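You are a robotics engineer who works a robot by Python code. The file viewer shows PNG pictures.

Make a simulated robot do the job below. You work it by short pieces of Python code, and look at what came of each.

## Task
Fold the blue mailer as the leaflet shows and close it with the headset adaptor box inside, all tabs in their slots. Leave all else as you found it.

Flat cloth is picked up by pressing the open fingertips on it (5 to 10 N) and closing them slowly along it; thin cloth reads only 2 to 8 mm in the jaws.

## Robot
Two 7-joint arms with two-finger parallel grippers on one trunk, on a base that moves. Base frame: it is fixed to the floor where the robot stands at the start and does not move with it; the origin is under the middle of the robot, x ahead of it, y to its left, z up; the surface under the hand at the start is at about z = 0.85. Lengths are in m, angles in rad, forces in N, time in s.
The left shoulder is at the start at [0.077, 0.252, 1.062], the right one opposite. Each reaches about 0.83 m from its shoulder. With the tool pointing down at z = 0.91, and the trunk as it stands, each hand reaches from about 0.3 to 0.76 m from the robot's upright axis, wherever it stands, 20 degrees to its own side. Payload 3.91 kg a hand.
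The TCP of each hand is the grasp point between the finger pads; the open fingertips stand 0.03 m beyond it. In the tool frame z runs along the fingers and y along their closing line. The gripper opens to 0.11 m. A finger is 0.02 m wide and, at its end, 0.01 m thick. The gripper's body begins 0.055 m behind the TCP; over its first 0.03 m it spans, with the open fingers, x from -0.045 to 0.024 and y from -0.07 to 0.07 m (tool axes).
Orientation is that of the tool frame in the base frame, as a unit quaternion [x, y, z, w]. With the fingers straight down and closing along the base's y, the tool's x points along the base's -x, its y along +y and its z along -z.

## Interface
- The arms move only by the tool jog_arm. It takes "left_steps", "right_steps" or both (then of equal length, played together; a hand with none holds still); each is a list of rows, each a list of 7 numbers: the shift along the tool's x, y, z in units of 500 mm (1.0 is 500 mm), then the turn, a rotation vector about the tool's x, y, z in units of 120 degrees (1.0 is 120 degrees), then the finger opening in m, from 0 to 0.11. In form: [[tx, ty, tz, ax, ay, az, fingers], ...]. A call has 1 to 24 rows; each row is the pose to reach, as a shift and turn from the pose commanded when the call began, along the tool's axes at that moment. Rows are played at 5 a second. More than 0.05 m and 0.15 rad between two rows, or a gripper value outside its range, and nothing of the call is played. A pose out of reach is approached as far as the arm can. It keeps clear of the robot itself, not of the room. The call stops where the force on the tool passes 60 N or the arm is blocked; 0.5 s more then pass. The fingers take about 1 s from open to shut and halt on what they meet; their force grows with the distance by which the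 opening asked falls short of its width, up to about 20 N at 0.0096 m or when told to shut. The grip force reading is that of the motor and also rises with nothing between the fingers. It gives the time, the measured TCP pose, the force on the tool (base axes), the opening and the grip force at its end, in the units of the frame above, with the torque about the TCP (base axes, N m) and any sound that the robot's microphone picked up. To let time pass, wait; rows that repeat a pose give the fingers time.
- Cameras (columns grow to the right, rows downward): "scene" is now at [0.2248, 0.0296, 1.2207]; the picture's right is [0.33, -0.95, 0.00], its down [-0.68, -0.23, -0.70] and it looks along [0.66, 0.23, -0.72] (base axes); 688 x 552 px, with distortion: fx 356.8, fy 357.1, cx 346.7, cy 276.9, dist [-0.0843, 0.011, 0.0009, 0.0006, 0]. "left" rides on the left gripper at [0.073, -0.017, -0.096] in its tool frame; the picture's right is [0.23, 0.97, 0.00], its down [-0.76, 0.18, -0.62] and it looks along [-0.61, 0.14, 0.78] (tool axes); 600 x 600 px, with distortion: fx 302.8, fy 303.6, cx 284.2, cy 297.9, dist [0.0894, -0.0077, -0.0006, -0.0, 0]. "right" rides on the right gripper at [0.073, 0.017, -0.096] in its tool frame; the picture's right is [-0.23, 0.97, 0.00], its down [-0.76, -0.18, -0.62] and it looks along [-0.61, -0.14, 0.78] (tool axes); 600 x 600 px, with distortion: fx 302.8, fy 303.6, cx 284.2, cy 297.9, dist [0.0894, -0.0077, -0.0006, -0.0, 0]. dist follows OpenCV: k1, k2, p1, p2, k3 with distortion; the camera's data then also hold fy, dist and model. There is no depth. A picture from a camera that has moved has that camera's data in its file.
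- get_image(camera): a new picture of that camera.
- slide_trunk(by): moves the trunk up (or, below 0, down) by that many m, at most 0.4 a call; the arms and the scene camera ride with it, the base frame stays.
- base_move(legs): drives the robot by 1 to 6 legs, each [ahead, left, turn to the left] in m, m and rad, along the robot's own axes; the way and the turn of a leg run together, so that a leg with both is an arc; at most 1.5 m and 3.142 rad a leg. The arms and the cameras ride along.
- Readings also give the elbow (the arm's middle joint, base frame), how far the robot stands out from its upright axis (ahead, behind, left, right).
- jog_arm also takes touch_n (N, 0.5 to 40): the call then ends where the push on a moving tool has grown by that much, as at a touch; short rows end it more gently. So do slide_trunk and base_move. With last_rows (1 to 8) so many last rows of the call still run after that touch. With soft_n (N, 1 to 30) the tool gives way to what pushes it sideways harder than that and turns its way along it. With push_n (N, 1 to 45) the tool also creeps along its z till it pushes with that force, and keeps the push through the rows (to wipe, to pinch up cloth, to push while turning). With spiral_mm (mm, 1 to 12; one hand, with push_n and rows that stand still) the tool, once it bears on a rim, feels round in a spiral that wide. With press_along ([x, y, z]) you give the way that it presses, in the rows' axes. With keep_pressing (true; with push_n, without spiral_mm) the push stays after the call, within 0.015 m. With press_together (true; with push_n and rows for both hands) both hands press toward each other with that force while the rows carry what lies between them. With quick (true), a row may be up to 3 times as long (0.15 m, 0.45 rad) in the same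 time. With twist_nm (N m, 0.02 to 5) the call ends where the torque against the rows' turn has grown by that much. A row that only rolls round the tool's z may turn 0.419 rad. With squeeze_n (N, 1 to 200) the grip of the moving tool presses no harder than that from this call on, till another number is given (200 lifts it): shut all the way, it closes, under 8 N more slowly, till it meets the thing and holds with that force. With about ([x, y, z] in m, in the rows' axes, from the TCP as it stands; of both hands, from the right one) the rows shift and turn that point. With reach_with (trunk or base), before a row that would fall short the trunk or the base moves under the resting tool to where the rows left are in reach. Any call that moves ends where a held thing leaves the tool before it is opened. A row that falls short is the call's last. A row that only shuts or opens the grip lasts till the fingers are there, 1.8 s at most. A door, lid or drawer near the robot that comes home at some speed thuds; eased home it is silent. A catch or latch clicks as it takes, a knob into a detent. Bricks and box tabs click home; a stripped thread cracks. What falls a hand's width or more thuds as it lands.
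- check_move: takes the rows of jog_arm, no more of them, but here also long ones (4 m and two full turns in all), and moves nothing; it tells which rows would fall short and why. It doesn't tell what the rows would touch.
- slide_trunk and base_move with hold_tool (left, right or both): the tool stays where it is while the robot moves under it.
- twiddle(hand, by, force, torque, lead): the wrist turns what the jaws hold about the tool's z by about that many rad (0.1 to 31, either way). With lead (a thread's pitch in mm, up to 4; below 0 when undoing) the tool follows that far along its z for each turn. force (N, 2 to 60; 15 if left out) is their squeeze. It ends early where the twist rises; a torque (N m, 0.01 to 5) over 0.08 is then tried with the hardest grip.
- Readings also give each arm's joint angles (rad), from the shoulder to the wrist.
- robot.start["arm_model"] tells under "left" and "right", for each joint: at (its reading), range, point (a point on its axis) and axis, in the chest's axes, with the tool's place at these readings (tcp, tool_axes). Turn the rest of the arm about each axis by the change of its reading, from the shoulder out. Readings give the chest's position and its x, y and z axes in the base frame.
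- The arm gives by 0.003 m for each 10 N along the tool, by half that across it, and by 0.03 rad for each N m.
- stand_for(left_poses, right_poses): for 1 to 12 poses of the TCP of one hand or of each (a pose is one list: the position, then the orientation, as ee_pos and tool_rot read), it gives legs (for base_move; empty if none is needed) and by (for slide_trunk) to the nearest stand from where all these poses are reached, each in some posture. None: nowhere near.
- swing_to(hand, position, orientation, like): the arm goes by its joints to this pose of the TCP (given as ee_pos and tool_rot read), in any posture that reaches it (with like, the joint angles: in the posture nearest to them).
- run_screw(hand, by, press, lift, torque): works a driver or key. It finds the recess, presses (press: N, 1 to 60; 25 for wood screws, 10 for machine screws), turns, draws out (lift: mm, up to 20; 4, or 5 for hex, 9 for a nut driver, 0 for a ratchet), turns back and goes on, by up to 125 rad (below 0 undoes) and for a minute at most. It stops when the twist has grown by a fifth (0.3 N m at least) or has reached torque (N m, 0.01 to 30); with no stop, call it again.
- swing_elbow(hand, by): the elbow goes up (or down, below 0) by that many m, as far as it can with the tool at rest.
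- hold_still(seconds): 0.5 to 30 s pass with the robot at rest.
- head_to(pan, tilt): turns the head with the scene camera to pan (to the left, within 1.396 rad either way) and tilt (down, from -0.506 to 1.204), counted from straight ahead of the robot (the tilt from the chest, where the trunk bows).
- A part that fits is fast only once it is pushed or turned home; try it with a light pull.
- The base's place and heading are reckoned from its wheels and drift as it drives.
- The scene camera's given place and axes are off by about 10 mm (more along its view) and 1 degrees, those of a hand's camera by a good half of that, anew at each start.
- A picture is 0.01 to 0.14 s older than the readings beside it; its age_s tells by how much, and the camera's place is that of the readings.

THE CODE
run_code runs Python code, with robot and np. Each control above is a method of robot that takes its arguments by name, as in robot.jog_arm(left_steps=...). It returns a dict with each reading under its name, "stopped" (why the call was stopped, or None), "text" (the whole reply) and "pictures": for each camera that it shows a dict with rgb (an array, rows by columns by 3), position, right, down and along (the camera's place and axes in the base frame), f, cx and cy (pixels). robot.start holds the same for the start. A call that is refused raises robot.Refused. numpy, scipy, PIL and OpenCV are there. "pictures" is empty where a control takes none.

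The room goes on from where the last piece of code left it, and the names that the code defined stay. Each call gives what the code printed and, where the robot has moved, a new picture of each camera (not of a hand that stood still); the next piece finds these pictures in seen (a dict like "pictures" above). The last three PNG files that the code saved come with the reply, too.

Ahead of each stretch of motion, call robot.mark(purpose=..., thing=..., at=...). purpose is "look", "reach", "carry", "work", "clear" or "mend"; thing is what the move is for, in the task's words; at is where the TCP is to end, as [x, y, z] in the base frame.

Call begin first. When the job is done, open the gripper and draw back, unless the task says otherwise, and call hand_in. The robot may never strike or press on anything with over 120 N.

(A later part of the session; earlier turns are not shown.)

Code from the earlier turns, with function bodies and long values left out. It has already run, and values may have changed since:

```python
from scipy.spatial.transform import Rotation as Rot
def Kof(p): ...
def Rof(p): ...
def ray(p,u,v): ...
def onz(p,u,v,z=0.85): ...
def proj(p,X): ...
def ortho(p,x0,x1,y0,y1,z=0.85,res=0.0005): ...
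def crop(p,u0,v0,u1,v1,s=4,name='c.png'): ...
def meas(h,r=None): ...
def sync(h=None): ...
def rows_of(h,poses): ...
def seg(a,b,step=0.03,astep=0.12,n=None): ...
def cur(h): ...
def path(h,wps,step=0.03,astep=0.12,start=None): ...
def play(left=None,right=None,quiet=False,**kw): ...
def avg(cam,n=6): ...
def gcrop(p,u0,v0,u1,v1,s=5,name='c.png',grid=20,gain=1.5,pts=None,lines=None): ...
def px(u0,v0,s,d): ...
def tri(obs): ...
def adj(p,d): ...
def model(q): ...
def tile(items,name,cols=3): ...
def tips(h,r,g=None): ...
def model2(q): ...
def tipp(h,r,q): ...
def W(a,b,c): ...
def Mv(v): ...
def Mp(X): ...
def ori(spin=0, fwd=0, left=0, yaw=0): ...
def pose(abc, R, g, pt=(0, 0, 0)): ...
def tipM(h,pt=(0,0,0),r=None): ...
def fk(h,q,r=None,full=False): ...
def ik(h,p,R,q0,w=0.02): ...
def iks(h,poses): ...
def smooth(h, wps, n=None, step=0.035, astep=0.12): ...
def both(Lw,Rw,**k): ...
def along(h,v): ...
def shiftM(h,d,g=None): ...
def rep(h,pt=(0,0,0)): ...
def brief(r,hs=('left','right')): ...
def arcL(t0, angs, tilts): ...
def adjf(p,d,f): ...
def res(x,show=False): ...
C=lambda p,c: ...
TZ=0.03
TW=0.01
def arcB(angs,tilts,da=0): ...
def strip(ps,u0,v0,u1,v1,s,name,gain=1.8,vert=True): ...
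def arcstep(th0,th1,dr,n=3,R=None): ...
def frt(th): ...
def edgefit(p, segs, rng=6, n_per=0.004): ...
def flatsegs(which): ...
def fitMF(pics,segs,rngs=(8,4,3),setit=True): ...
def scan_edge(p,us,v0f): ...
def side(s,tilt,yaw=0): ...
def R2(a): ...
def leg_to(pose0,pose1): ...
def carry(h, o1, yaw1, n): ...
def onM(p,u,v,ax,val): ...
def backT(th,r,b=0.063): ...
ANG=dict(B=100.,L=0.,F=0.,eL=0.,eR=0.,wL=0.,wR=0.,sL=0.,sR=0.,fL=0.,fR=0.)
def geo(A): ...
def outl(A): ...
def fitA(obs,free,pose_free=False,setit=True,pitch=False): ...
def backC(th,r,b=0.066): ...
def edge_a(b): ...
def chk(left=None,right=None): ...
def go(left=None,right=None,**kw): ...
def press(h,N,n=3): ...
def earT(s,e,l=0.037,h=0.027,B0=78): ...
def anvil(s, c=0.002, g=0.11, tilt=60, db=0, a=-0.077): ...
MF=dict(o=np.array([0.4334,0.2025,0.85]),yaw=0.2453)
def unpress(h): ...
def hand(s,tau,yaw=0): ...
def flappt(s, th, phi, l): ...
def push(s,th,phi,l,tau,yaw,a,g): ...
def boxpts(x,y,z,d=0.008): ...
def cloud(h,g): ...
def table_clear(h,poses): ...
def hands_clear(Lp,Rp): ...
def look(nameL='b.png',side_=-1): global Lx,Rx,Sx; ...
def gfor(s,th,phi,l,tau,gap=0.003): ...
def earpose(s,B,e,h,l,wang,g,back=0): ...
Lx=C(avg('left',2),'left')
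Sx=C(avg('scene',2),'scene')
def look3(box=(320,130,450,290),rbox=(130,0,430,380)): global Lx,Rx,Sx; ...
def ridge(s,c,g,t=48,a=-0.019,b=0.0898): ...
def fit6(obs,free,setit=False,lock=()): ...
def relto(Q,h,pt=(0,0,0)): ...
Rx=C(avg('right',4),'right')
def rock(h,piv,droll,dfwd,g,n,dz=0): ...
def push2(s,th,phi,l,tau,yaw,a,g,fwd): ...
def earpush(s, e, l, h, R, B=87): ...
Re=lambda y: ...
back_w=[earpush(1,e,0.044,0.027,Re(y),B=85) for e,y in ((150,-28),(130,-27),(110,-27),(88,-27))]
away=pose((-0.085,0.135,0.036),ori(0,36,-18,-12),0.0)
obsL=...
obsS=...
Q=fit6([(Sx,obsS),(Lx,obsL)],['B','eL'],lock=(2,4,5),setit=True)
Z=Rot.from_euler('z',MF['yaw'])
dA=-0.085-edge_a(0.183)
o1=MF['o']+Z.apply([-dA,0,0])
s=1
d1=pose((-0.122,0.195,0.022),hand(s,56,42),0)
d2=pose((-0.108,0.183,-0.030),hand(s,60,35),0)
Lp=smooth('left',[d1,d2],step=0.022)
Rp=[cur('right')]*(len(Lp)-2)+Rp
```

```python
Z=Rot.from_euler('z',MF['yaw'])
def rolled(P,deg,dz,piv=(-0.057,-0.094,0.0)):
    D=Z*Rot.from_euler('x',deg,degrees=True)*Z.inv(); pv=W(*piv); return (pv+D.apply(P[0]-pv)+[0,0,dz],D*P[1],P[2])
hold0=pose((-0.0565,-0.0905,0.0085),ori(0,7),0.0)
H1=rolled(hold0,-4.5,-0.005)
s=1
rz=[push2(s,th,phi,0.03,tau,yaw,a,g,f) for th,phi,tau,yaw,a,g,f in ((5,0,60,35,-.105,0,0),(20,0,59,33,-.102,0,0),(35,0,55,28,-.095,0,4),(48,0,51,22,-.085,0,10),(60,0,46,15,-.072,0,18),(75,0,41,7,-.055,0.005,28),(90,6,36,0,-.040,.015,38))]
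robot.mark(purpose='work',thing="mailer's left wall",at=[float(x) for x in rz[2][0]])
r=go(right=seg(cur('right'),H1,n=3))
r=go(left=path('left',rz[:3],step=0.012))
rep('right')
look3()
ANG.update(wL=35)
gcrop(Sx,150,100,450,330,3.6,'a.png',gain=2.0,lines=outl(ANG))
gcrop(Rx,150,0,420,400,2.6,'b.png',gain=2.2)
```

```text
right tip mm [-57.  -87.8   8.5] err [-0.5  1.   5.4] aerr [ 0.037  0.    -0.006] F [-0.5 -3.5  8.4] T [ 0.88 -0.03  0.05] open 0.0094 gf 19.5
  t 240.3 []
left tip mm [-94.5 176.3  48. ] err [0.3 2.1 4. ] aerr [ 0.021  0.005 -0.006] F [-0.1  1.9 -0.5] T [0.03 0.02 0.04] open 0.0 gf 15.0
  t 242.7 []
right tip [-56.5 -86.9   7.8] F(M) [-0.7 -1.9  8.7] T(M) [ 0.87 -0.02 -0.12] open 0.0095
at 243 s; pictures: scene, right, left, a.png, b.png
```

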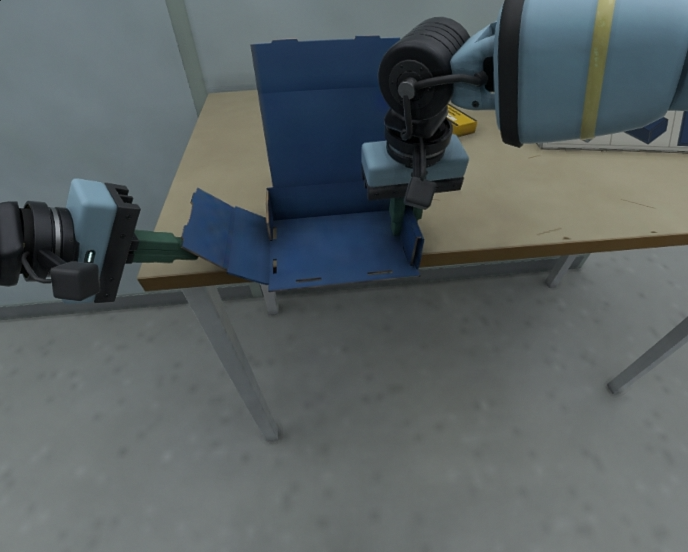

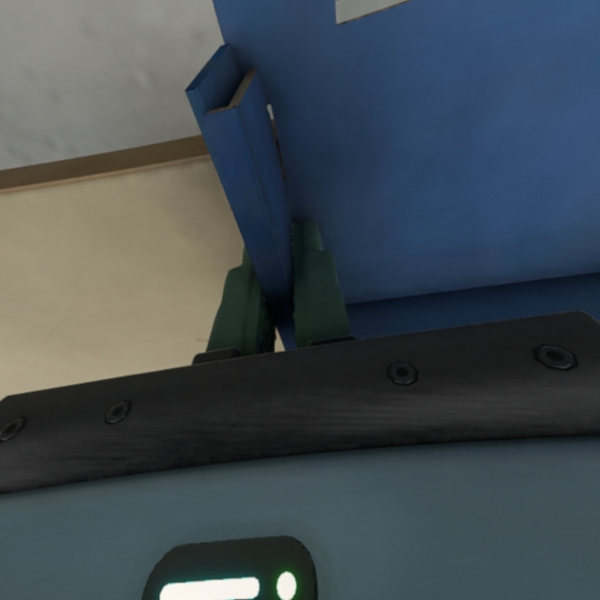

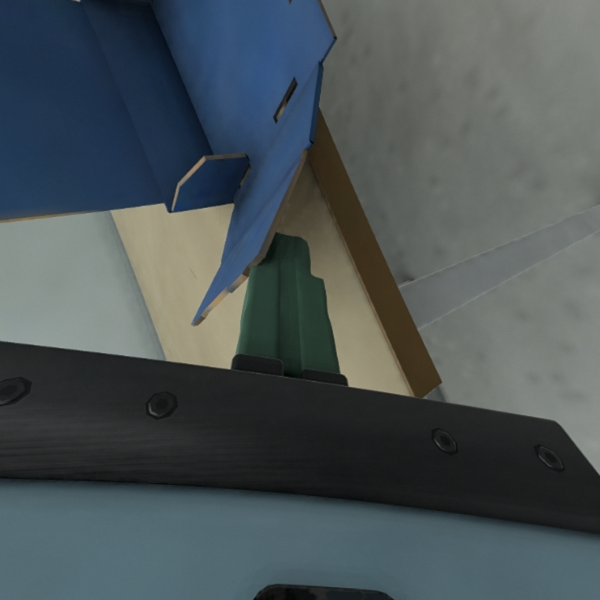

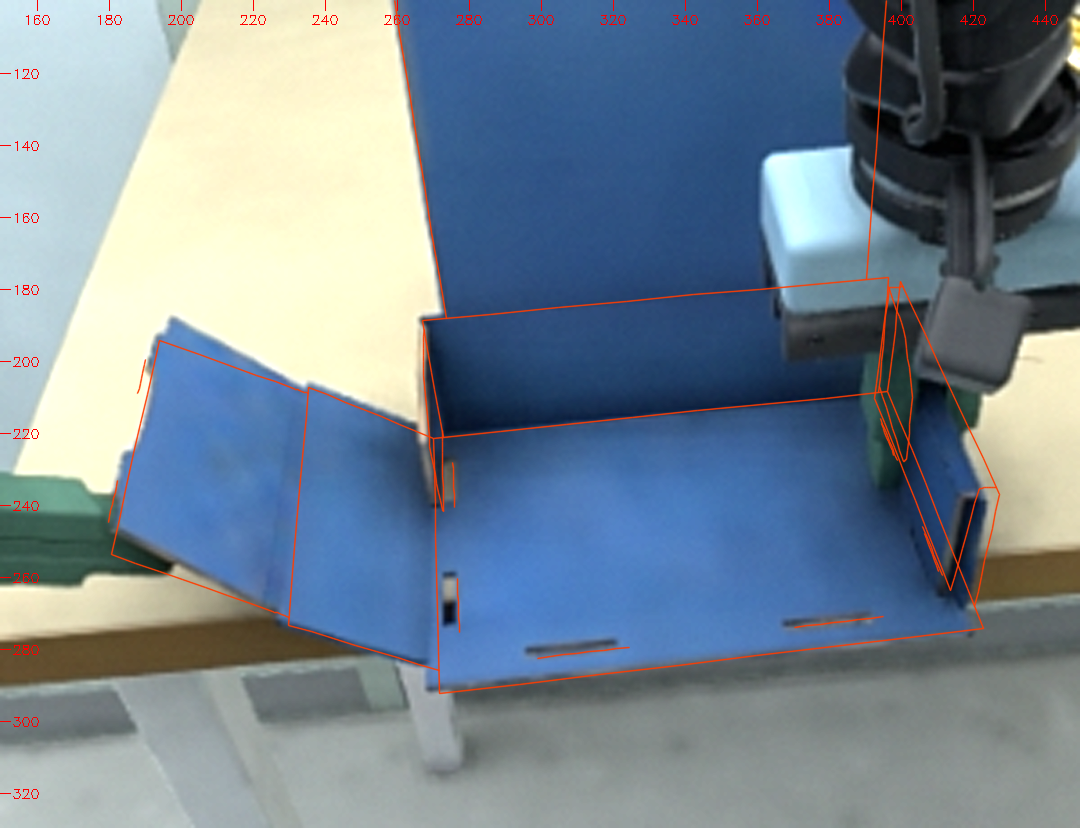

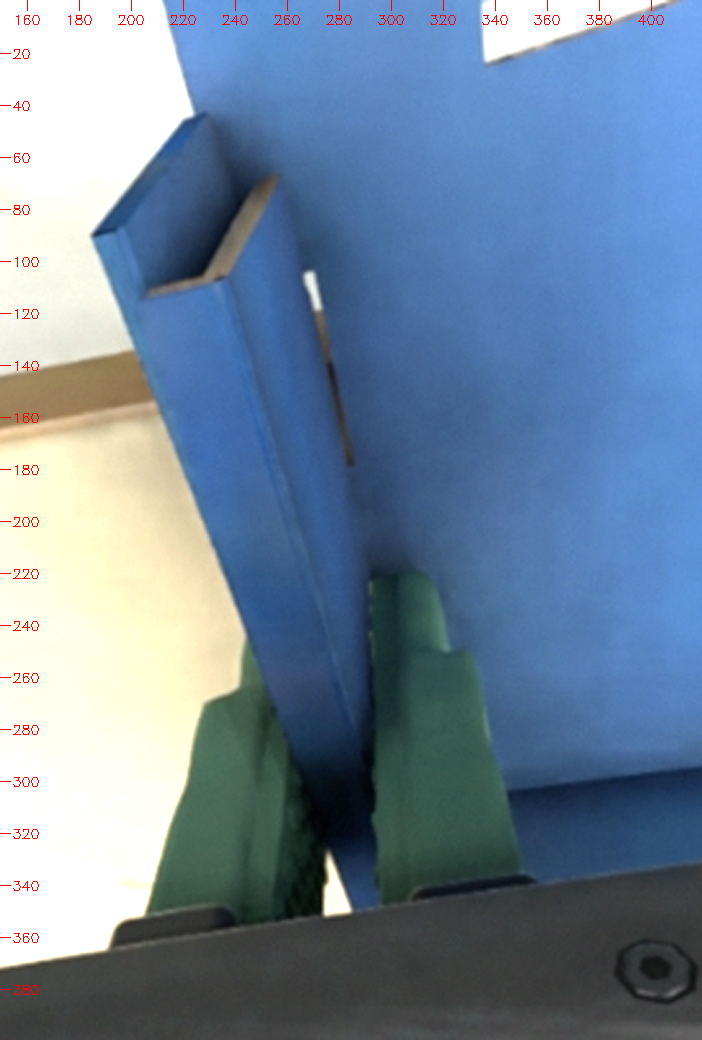

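```python
robot.mark(purpose='work',thing="mailer's left wall",at=[float(x) for x in rz[-1][0]])
r=go(left=path('left',rz[3:],step=0.013))
rep('right')
look3()
ANG.update(wL=90,sL=3,fL=3)
gcrop(Sx,150,80,450,330,3.6,'a.png',gain=2.0,lines=outl(ANG))
gcrop(Lx,0,0,600,400,2,'b.png',gain=2.0)
```

```text
left tip mm [-30.4 109.8  88.3] err [1.9 0.9 2.8] aerr [ 0.022  0.003 -0.005] F [-0.3  0.4 -0.8] T [-0.04 -0.02 -0.03] open 0.0153 gf 0.0
  t 245.0 []
right tip [-56.4 -86.8   7.8] F(M) [-0.1 -1.3  7.4] T(M) [ 0.84 -0.18 -0.15] open 0.0095
at 245 s; pictures: scene, left, a.png, b.png
```

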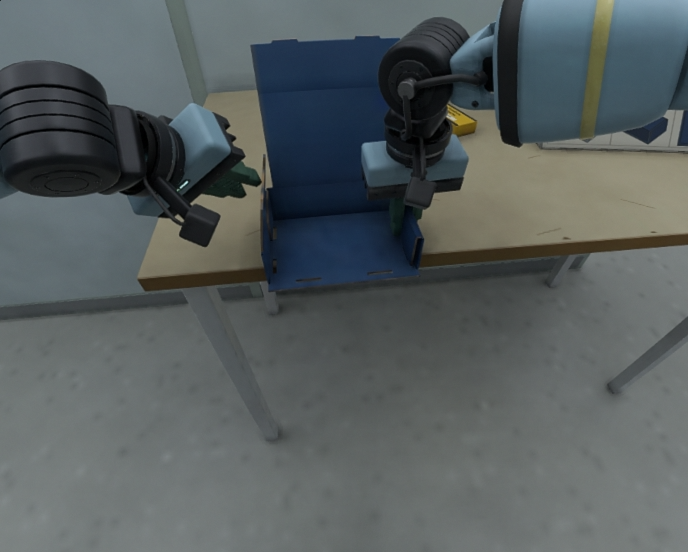

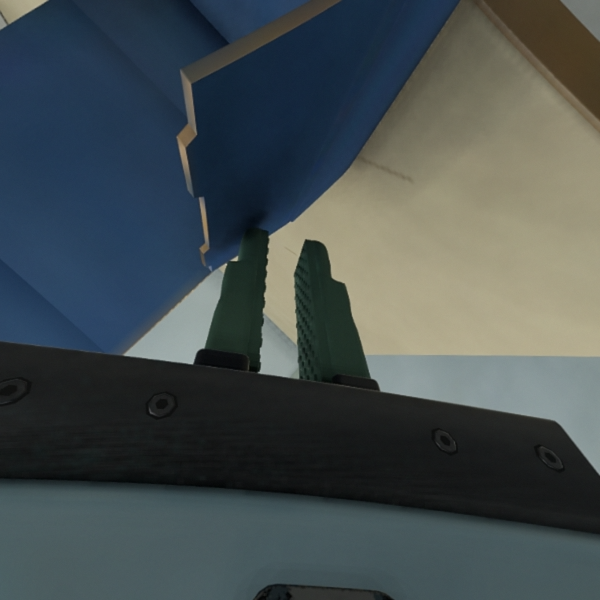

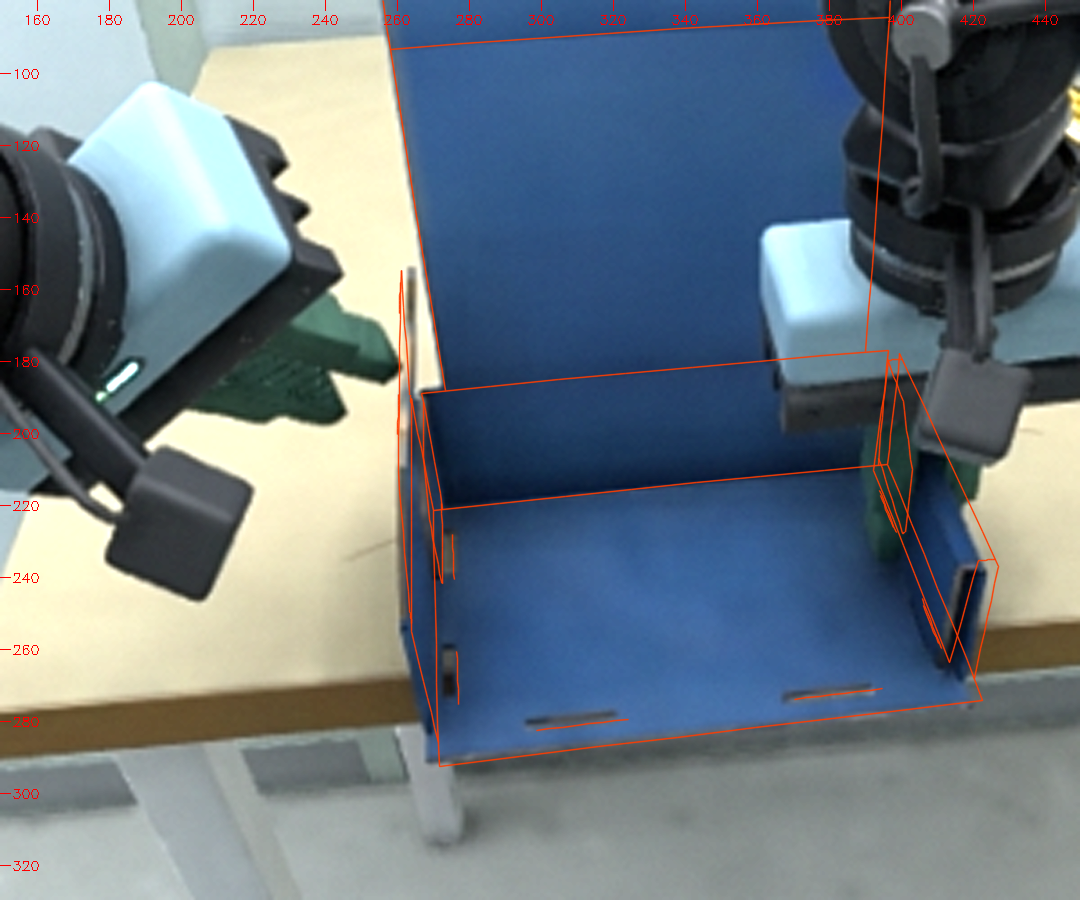

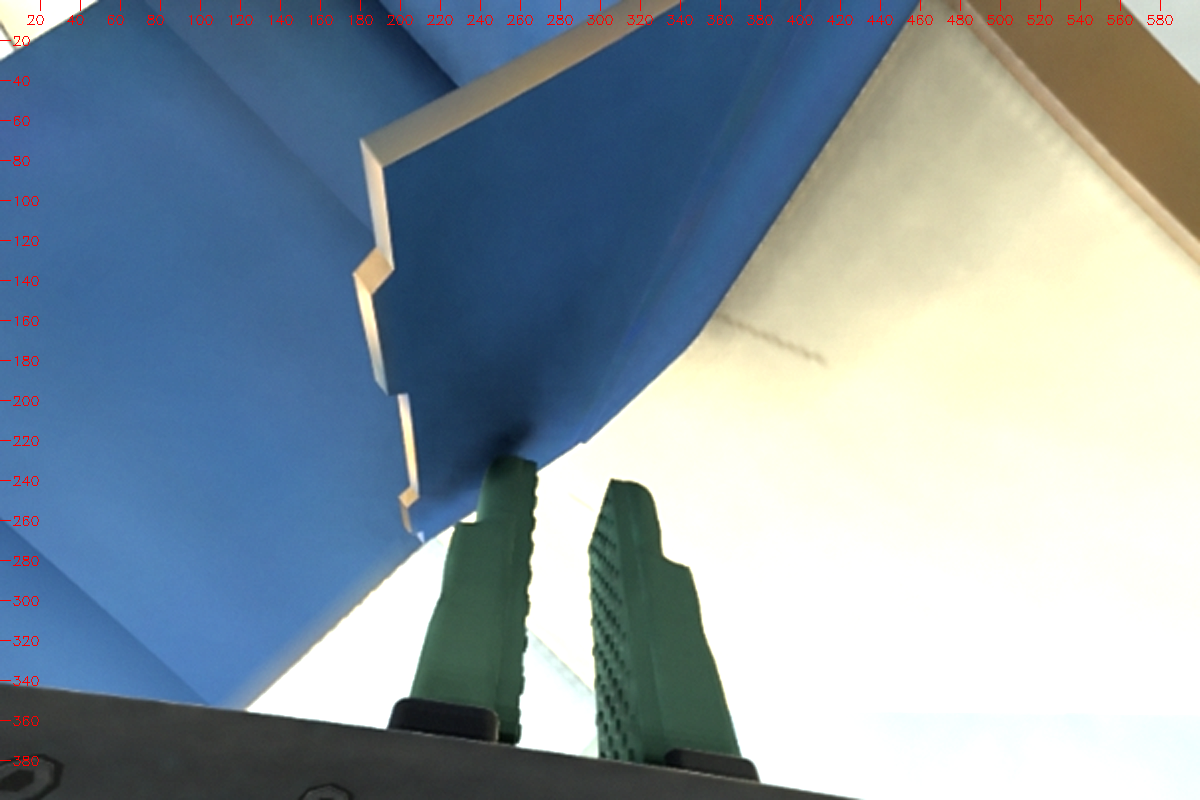

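```python
obsS={'L_bN':(268.3,291.3),'R_bN':(419.5,275.5),'L_fso':(296,280.3),'L_fsi':(321.3,278),'R_fsi':(367.3,273.3),'R_fso':(391.7,270.7),'L_s1n':(274.5,273),'L_s1f':(274.5,259),'L_wNO':(262,254),'L_lF':(251,45)}
obsL={'L_fNO':(186,76),'L_fFO':(211,270),'L_wFO':(290,220),'L_bF':(342,173)}
Q=fit6([(Sx,obsS),(Lx,obsL)],['B','wL','sL'],lock=(2,4,5),setit=True)
Z=Rot.from_euler('z',MF['yaw'])
rl=[push2(s,91,phi,l,tau,0,-0.036,g,44) for phi,l,tau,g in ((20,.03,35,.018),(35,.031,34,.021),(50,.033,33,.024),(65,.035,32,.027),(67,.036,21,.034),(72,.038,16,.046),(82,.038,16,.05),(94,.038,18,.05))]
for p,R,g in rl: print(np.round(Mp(p+R.apply([TW,g/2,TZ]))*1000,1),np.round(Mp(p+R.apply([TW,-g/2,TZ]))*1000,1),np.round(Mp(p+R.apply([0.024,-0.07,-0.055]))*1000,1))
print(hands_clear(rl,[cur('right')]))
```

```text
{'B': 83.8, 'wL': 88.6, 'sL': 7.9, 'da': 0.4, 'db': 1.3, 'dc': -0.0, 'yaw': -0.9, 'pitch': -0.0, 'roll': -0.0} res [ 0.3  0.1  0.6 -0.6 -0.2  1.5  0.2  1.   0.2  0.8  0.6  0.7  0.   1.4 -0.1  0.6 -2.1  0.2 -1.  -0.4 -6.1  2.3 -0.5 -0.2  0.9  0.   3.4 -9.5]
[-36.  104.2  73.5] [-36.   89.5  83.8] [-105.1   69.   160.9]
[-36.   98.4  69.5] [-36.   81.   81.2] [-105.1   60.4  157.1]
[-36.   91.1  65. ] [-36.   71.   78.1] [-105.1   50.4  152.8]
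[-36.   82.9  59.5] [-36.   60.   73.8] [-105.1   39.3  147.3]
[-36.   93.   60.1] [-36.   61.3  72.3] [-105.1   30.2  139.3]
[-36.  102.3  57.5] [-36.   58.1  70.2] [-105.1   27.1  132.5]
[-36.  101.2  50.5] [-36.   53.2  64.2] [-105.1   24.1  126.1]
[-36.   98.6  40.8] [-36.   51.   56.2] [-105.1   24.1  119. ]
[0.08  0.071 0.06  0.048 0.038 0.036 0.033 0.034]
at 245 s; pictures: none, as the robot has not moved
```

```python
rl=[push2(s,91,phi,l,tau,0,-0.036,g,44) for phi,l,tau,g in ((20,.031,35,.023),(35,.033,32,.032),(50,.035,28,.040),(65,.037,22,.046),(75,.038,18,.048),(85,.038,17,.049),(96,.038,18,.049))]
for p,R,g in rl: print(np.round(Mp(p+R.apply([TW,g/2,TZ]))*1000,1),np.round(Mp(p+R.apply([TW,-g/2,TZ]))*1000,1))
robot.mark(purpose='work',thing="mailer's left inner flap",at=[float(x) for x in rl[-1][0]])
r=go(left=path('left',rl,step=0.008))
rep('right')
look3()
ANG.update(wL=91,sL=42,fL=54)
gcrop(Sx,150,80,450,330,3.6,'a.png',gain=2.0)
gcrop(Lx,0,0,600,400,2,'b.png',gain=2.0)
```

```text
[-36.  108.   71.6] [-36.   89.1  84.8]
[-36.  107.1  66.1] [-36.   80.   83.1]
[-36.  106.   60.5] [-36.   70.7  79.3]
[-36.  103.9  56.4] [-36.   61.3  73.7]
[-36.  101.4  53.7] [-36.   55.7  68.5]
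[-36.  99.  48.] [-36.   52.2  62.3]
[-36.   97.6  39.7] [-36.   51.   54.8]
left tip mm [-28.3  78.7  55. ] err [0.5 1.9 1.3] aerr [ 0.019  0.001 -0.002] F [-0.2  0.   2.4] T [-0.08 -0.04 -0.01] open 0.0488 gf 0.3
  t 247.3 []
right tip [-55.5 -89.2   7.8] F(M) [ 0.1 -1.6  8. ] T(M) [ 0.87  0.13 -0.03] open 0.0095
at 248 s; pictures: scene, left, a.png, b.png
```

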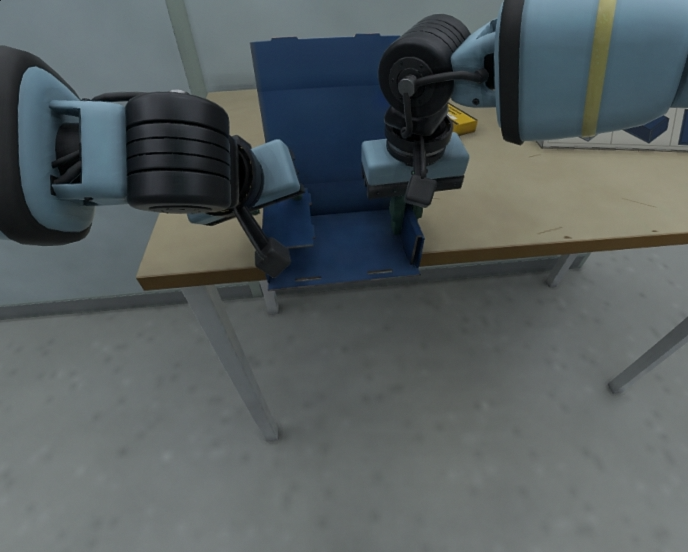

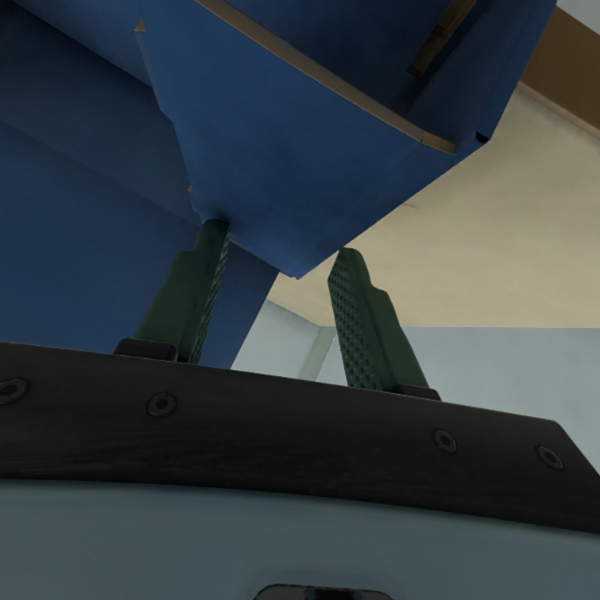

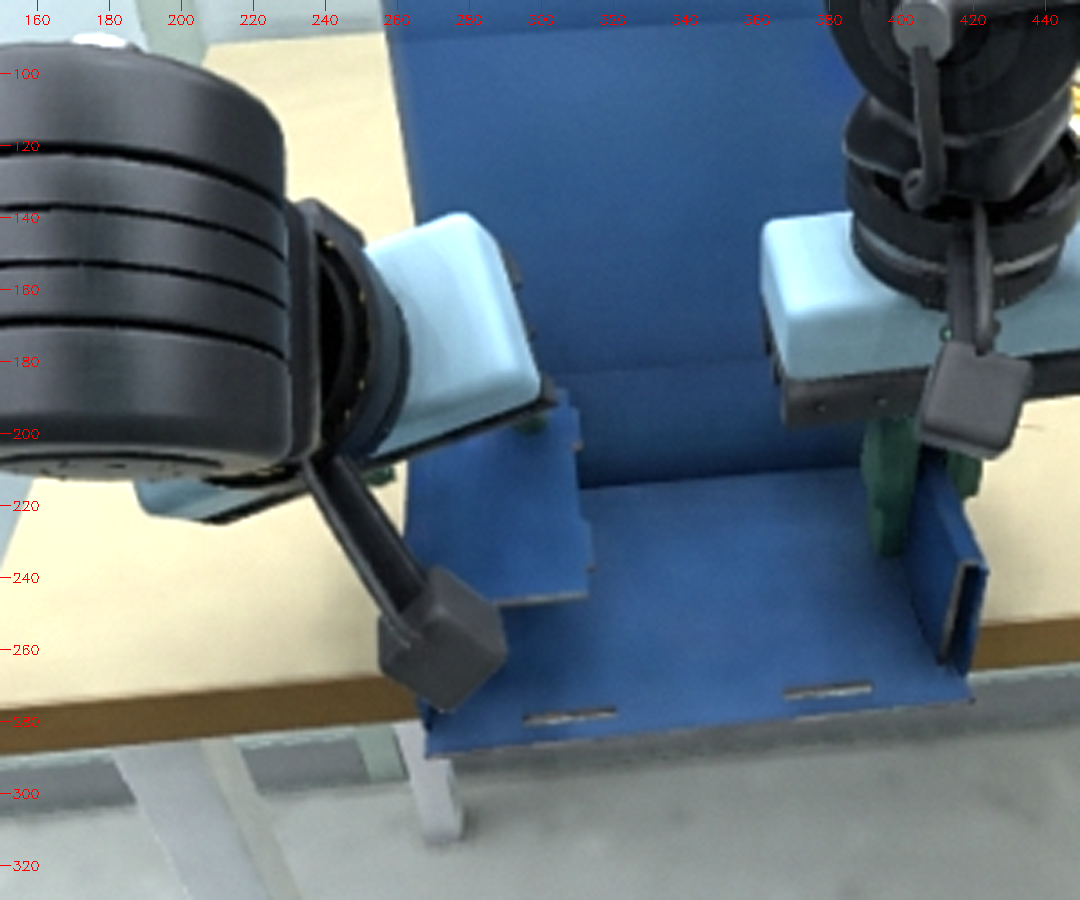

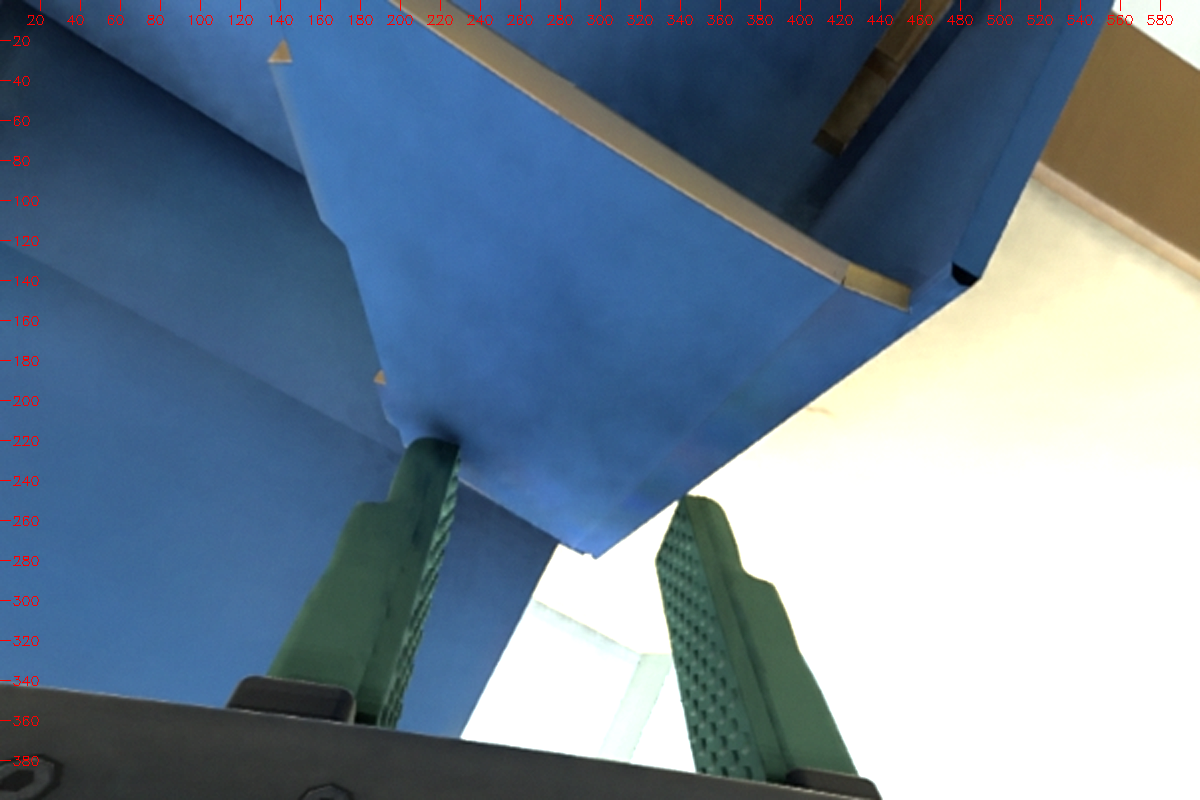

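```python
rl2=[push2(s,90,phi,0.040,tau,0,-0.035,gfor(s,90,phi,0.040,tau,0.0005),44) for phi,tau in ((110,18),(120,16),(130,13),(140,10),(150,7))]
for p,R,g in rl2: print(np.round(Mp(p+R.apply([TW,g/2,TZ]))*1000,1),np.round(Mp(p+R.apply([TW,-g/2,TZ]))*1000,1),np.round(Mp(p+R.apply([0.024,0,-0.055]))*1000,1))
robot.mark(purpose='work',thing="mailer's left inner flap",at=[float(x) for x in rl2[-1][0]])
r=go(left=path('left',rl2,step=0.0065,astep=0.06),touch_n=10)
rep('right')
look3()
gcrop(Sx,150,80,450,330,3.6,'a.png',gain=2.0)
gcrop(Lx,100,0,600,400,2.4,'b.png',gain=2.2)
```

```text
[-35.   96.   30.7] [-35.   51.3  45.3] [-104.1   89.5   86.9]
[-35.   96.   26.3] [-35.   53.7  38.4] [-104.1   89.    81.8]
[-35.   96.   23.2] [-35.   57.3  32.1] [-104.1   88.2   77.8]
[-35.   96.   20.5] [-35.   61.9  26.6] [-104.1   87.9   74.2]
[-35.   96.   18.4] [-35.   67.3  21.9] [-104.1   87.9   71.2]
left tip mm [-27.6  84.8  27. ] err [0.3 1.9 0.2] aerr [ 0.018  0.004 -0.002] F [ 0.9 -2.8  2.6] T [-0.1  -0.05 -0.01] open 0.0296 gf 0.7
  t 249.4 []
right tip [-55.5 -89.2   7.8] F(M) [ 0.3 -0.9  9.1] T(M) [ 0.82 -0.05 -0.09] open 0.0095
at 249 s; pictures: scene, left, a.png, b.png
```

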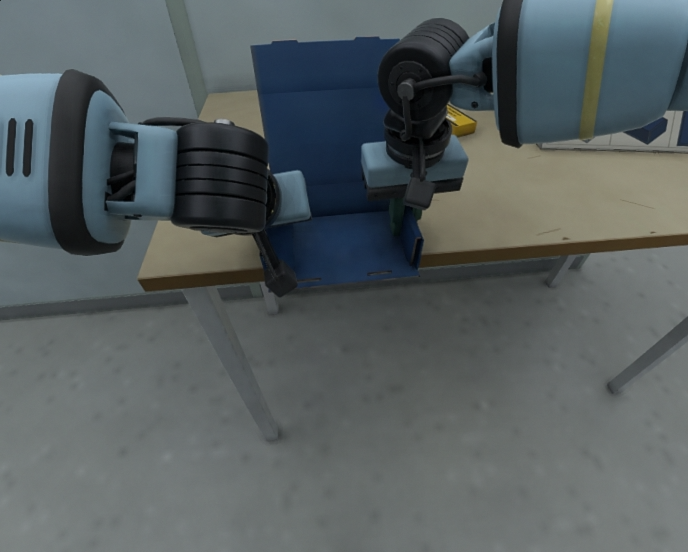

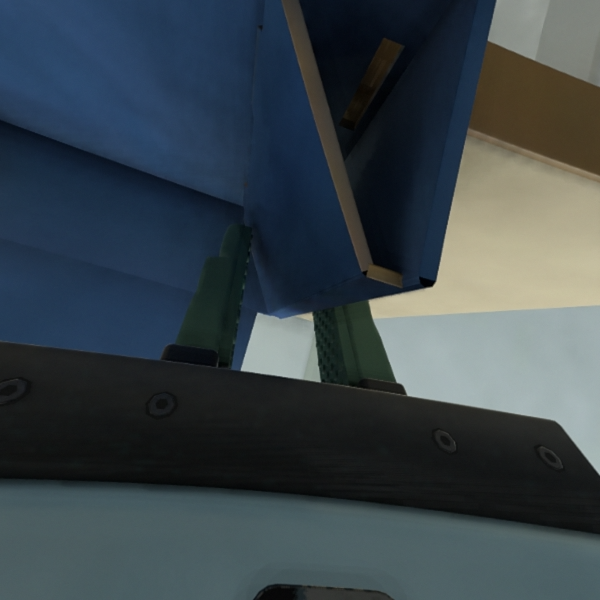

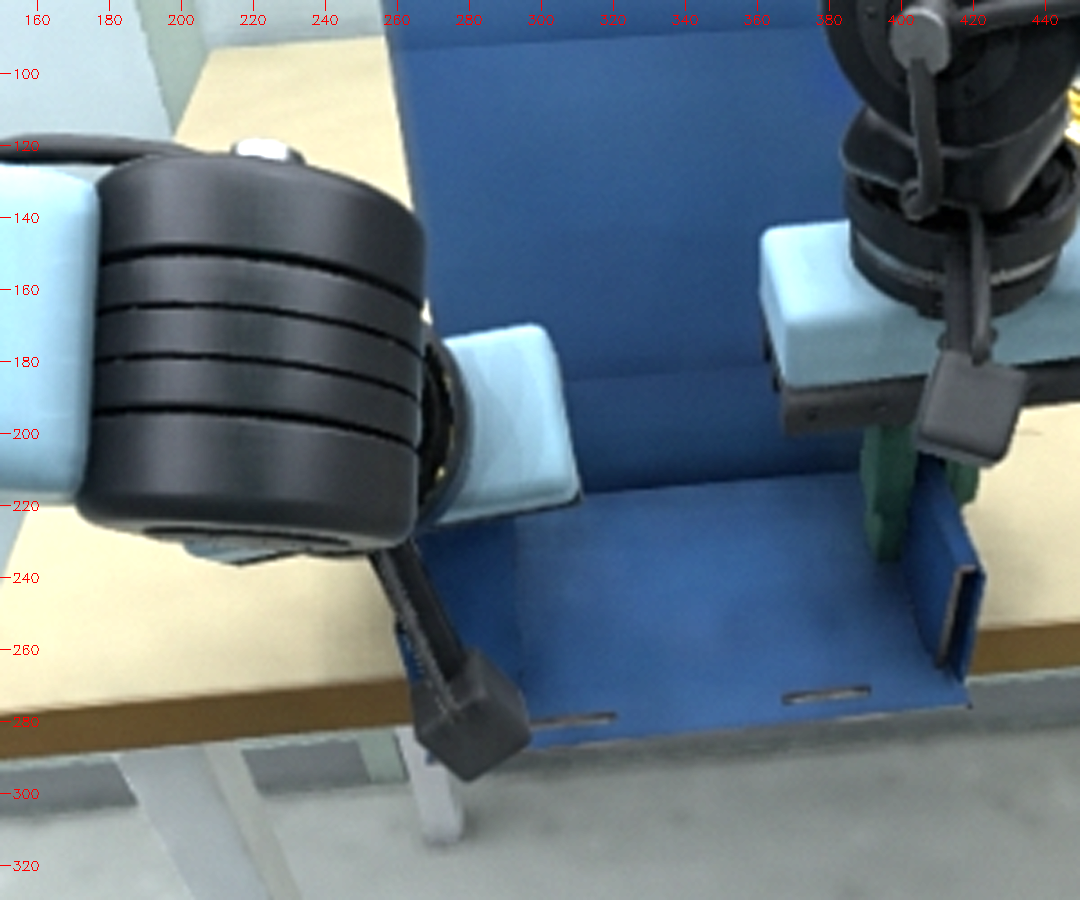

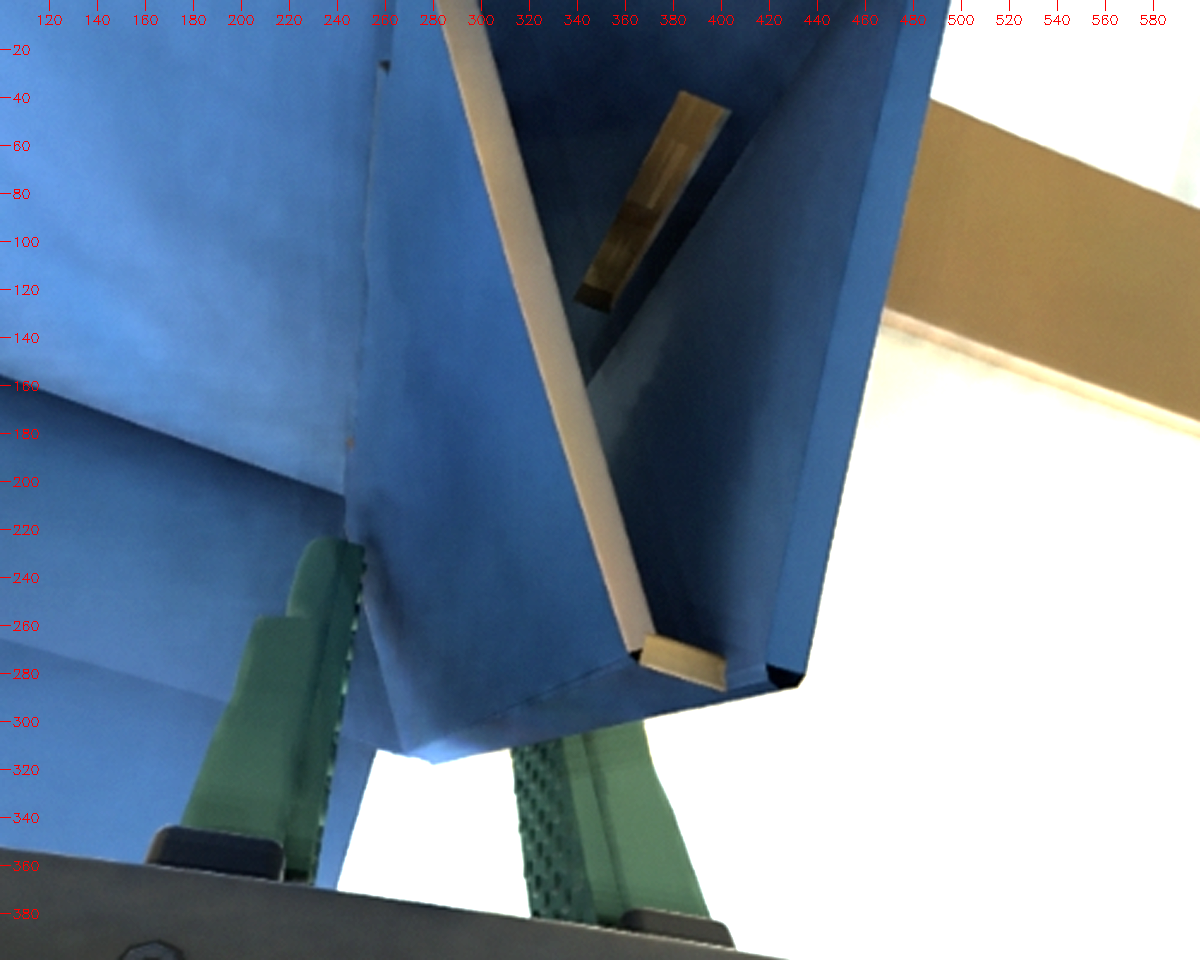

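```python
wps=[pose((-0.028,0.0850,0.024),ori(0,44,-4.5),0.0235),pose((-0.028,0.0878,0.022),ori(0,44,-2.5),0.016),pose((-0.028,0.0893,0.021),ori(0,44,-1),0.005)]
robot.mark(purpose='work',thing="left inner flap's tabs",at=[float(x) for x in wps[-1][0]])
P_=path('left',wps,step=0.002,astep=0.04); print(len(P_))
r=go(left=P_+[P_[-1]]*2)
rep('right')
look3()
gcrop(Sx,150,80,450,330,3.6,'a.png',gain=2.0)
gcrop(Lx,200,0,520,400,2.8,'b.png',gain=2.4)
```

```text
5
left tip mm [-27.   87.1  26. ] err [ 0.9 -1.8  5. ] aerr [-0.01  -0.001 -0.01 ] F [ 1.5 -9.1  7.7] T [-0.77 -0.17 -0.01] open 0.0196 gf 18.9
  t 250.8 []
right tip [-54.8 -88.    8.2] F(M) [2.1 2.1 7.6] T(M) [ 0.82  0.01 -0.06] open 0.0094
at 251 s; pictures: scene, left, a.png, b.png
```

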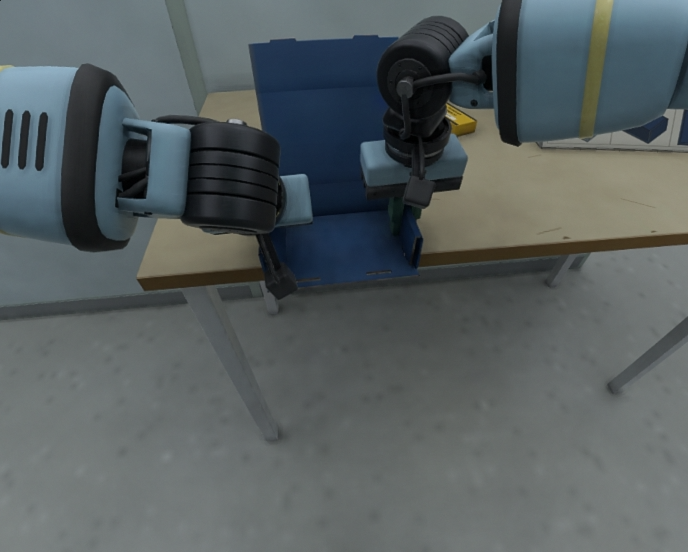

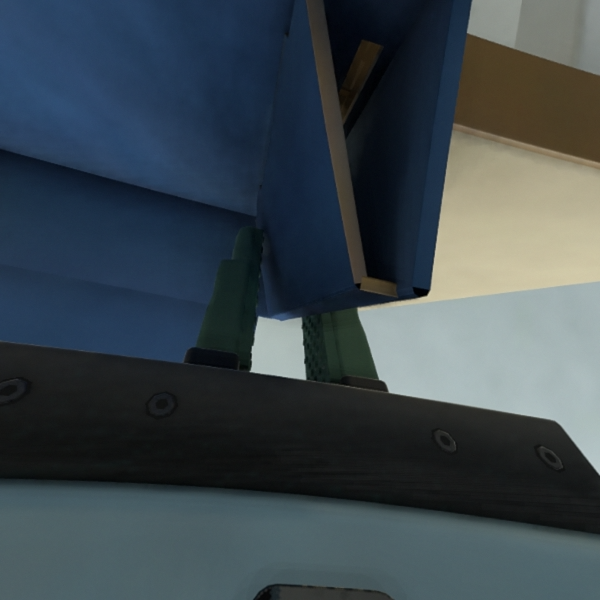

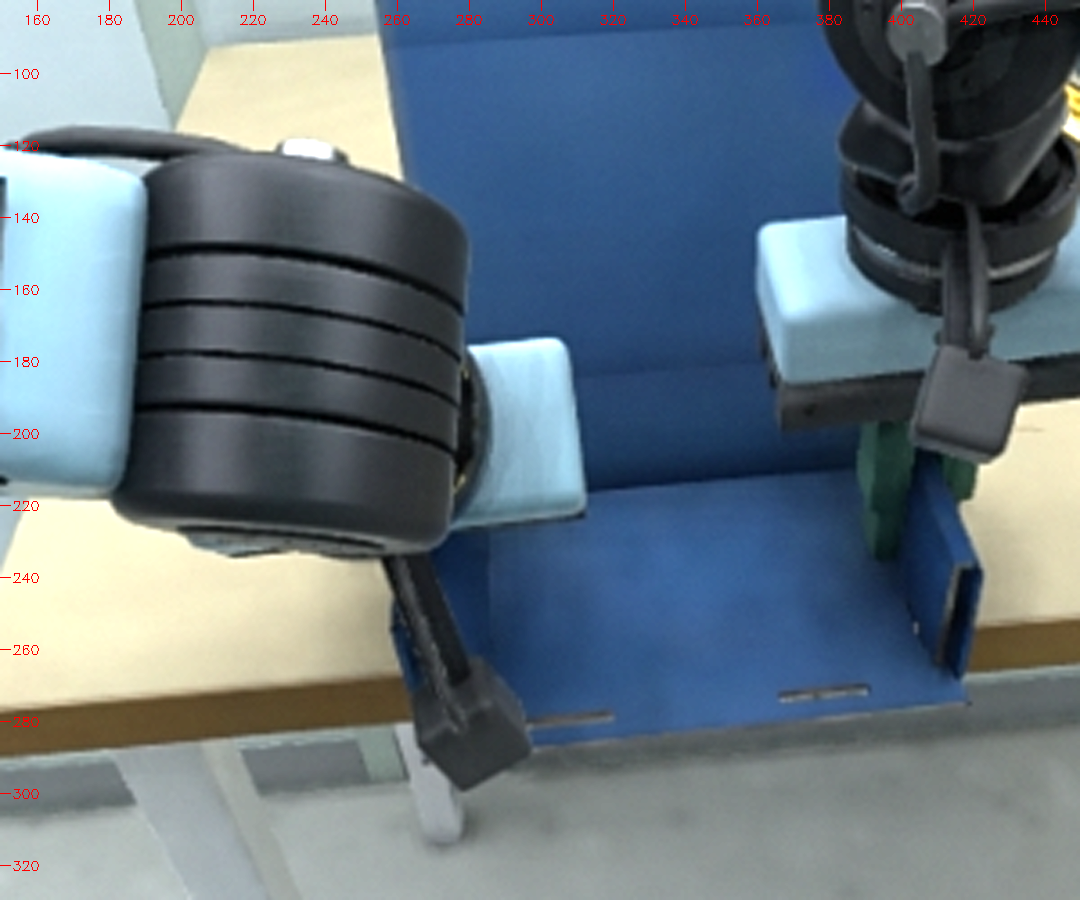

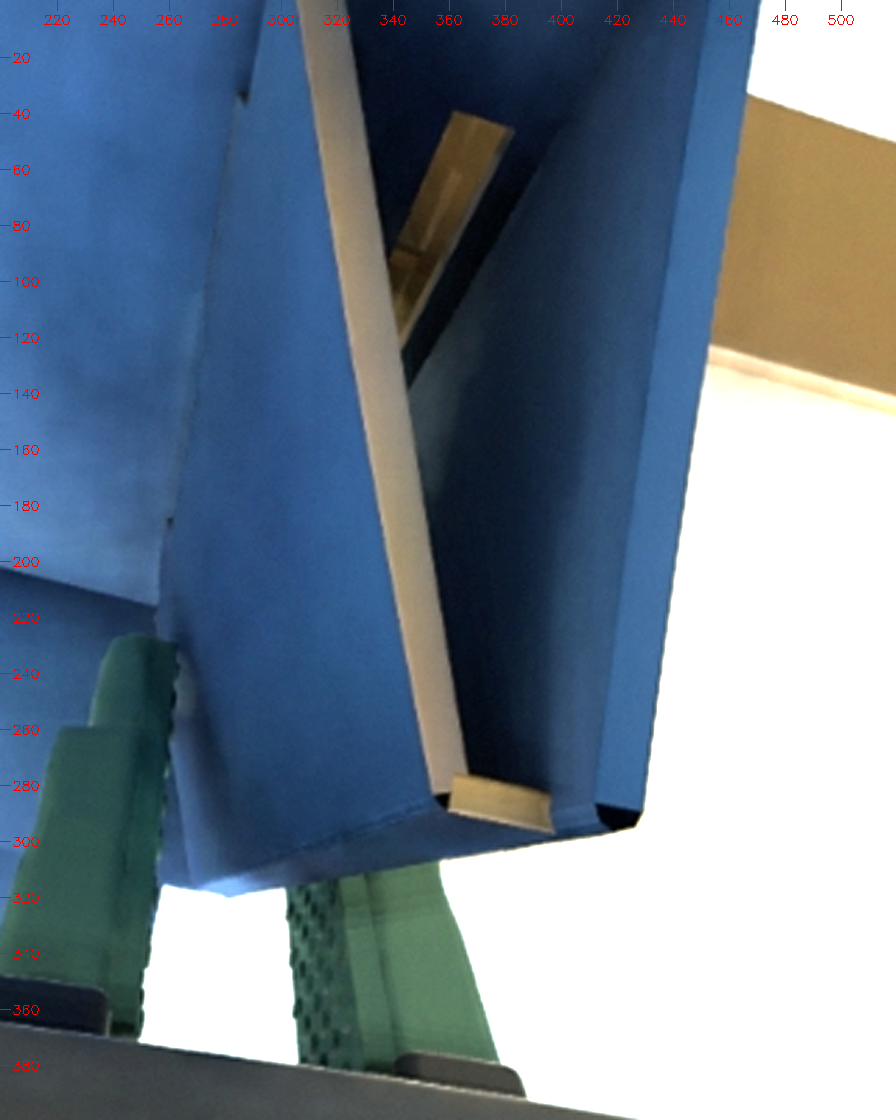

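```python
r=go(left=seg(cur('left'),shiftM('left',(0,0,0.007)),n=4)+[shiftM('left',(0,0,0.007))]*2)
rep('right')
look3()
gcrop(Sx,150,80,450,330,3.6,'a.png',gain=2.0)
gcrop(Lx,200,0,520,400,2.8,'b.png',gain=2.4)
```

```text
left tip mm [-27.8  92.7  27. ] err [ 0.3  3.1 -0.9] aerr [ 0.014  0.004 -0.003] F [-1.7 -0.4 -1.8] T [0.   0.04 0.08] open 0.0092 gf 6.4
  t 252.1 []
right tip [-54.8 -87.5   8.2] F(M) [0.1 1.6 7.5] T(M) [ 0.82 -0.04 -0.08] open 0.0094
at 252 s; pictures: scene, left, a.png, b.png
```

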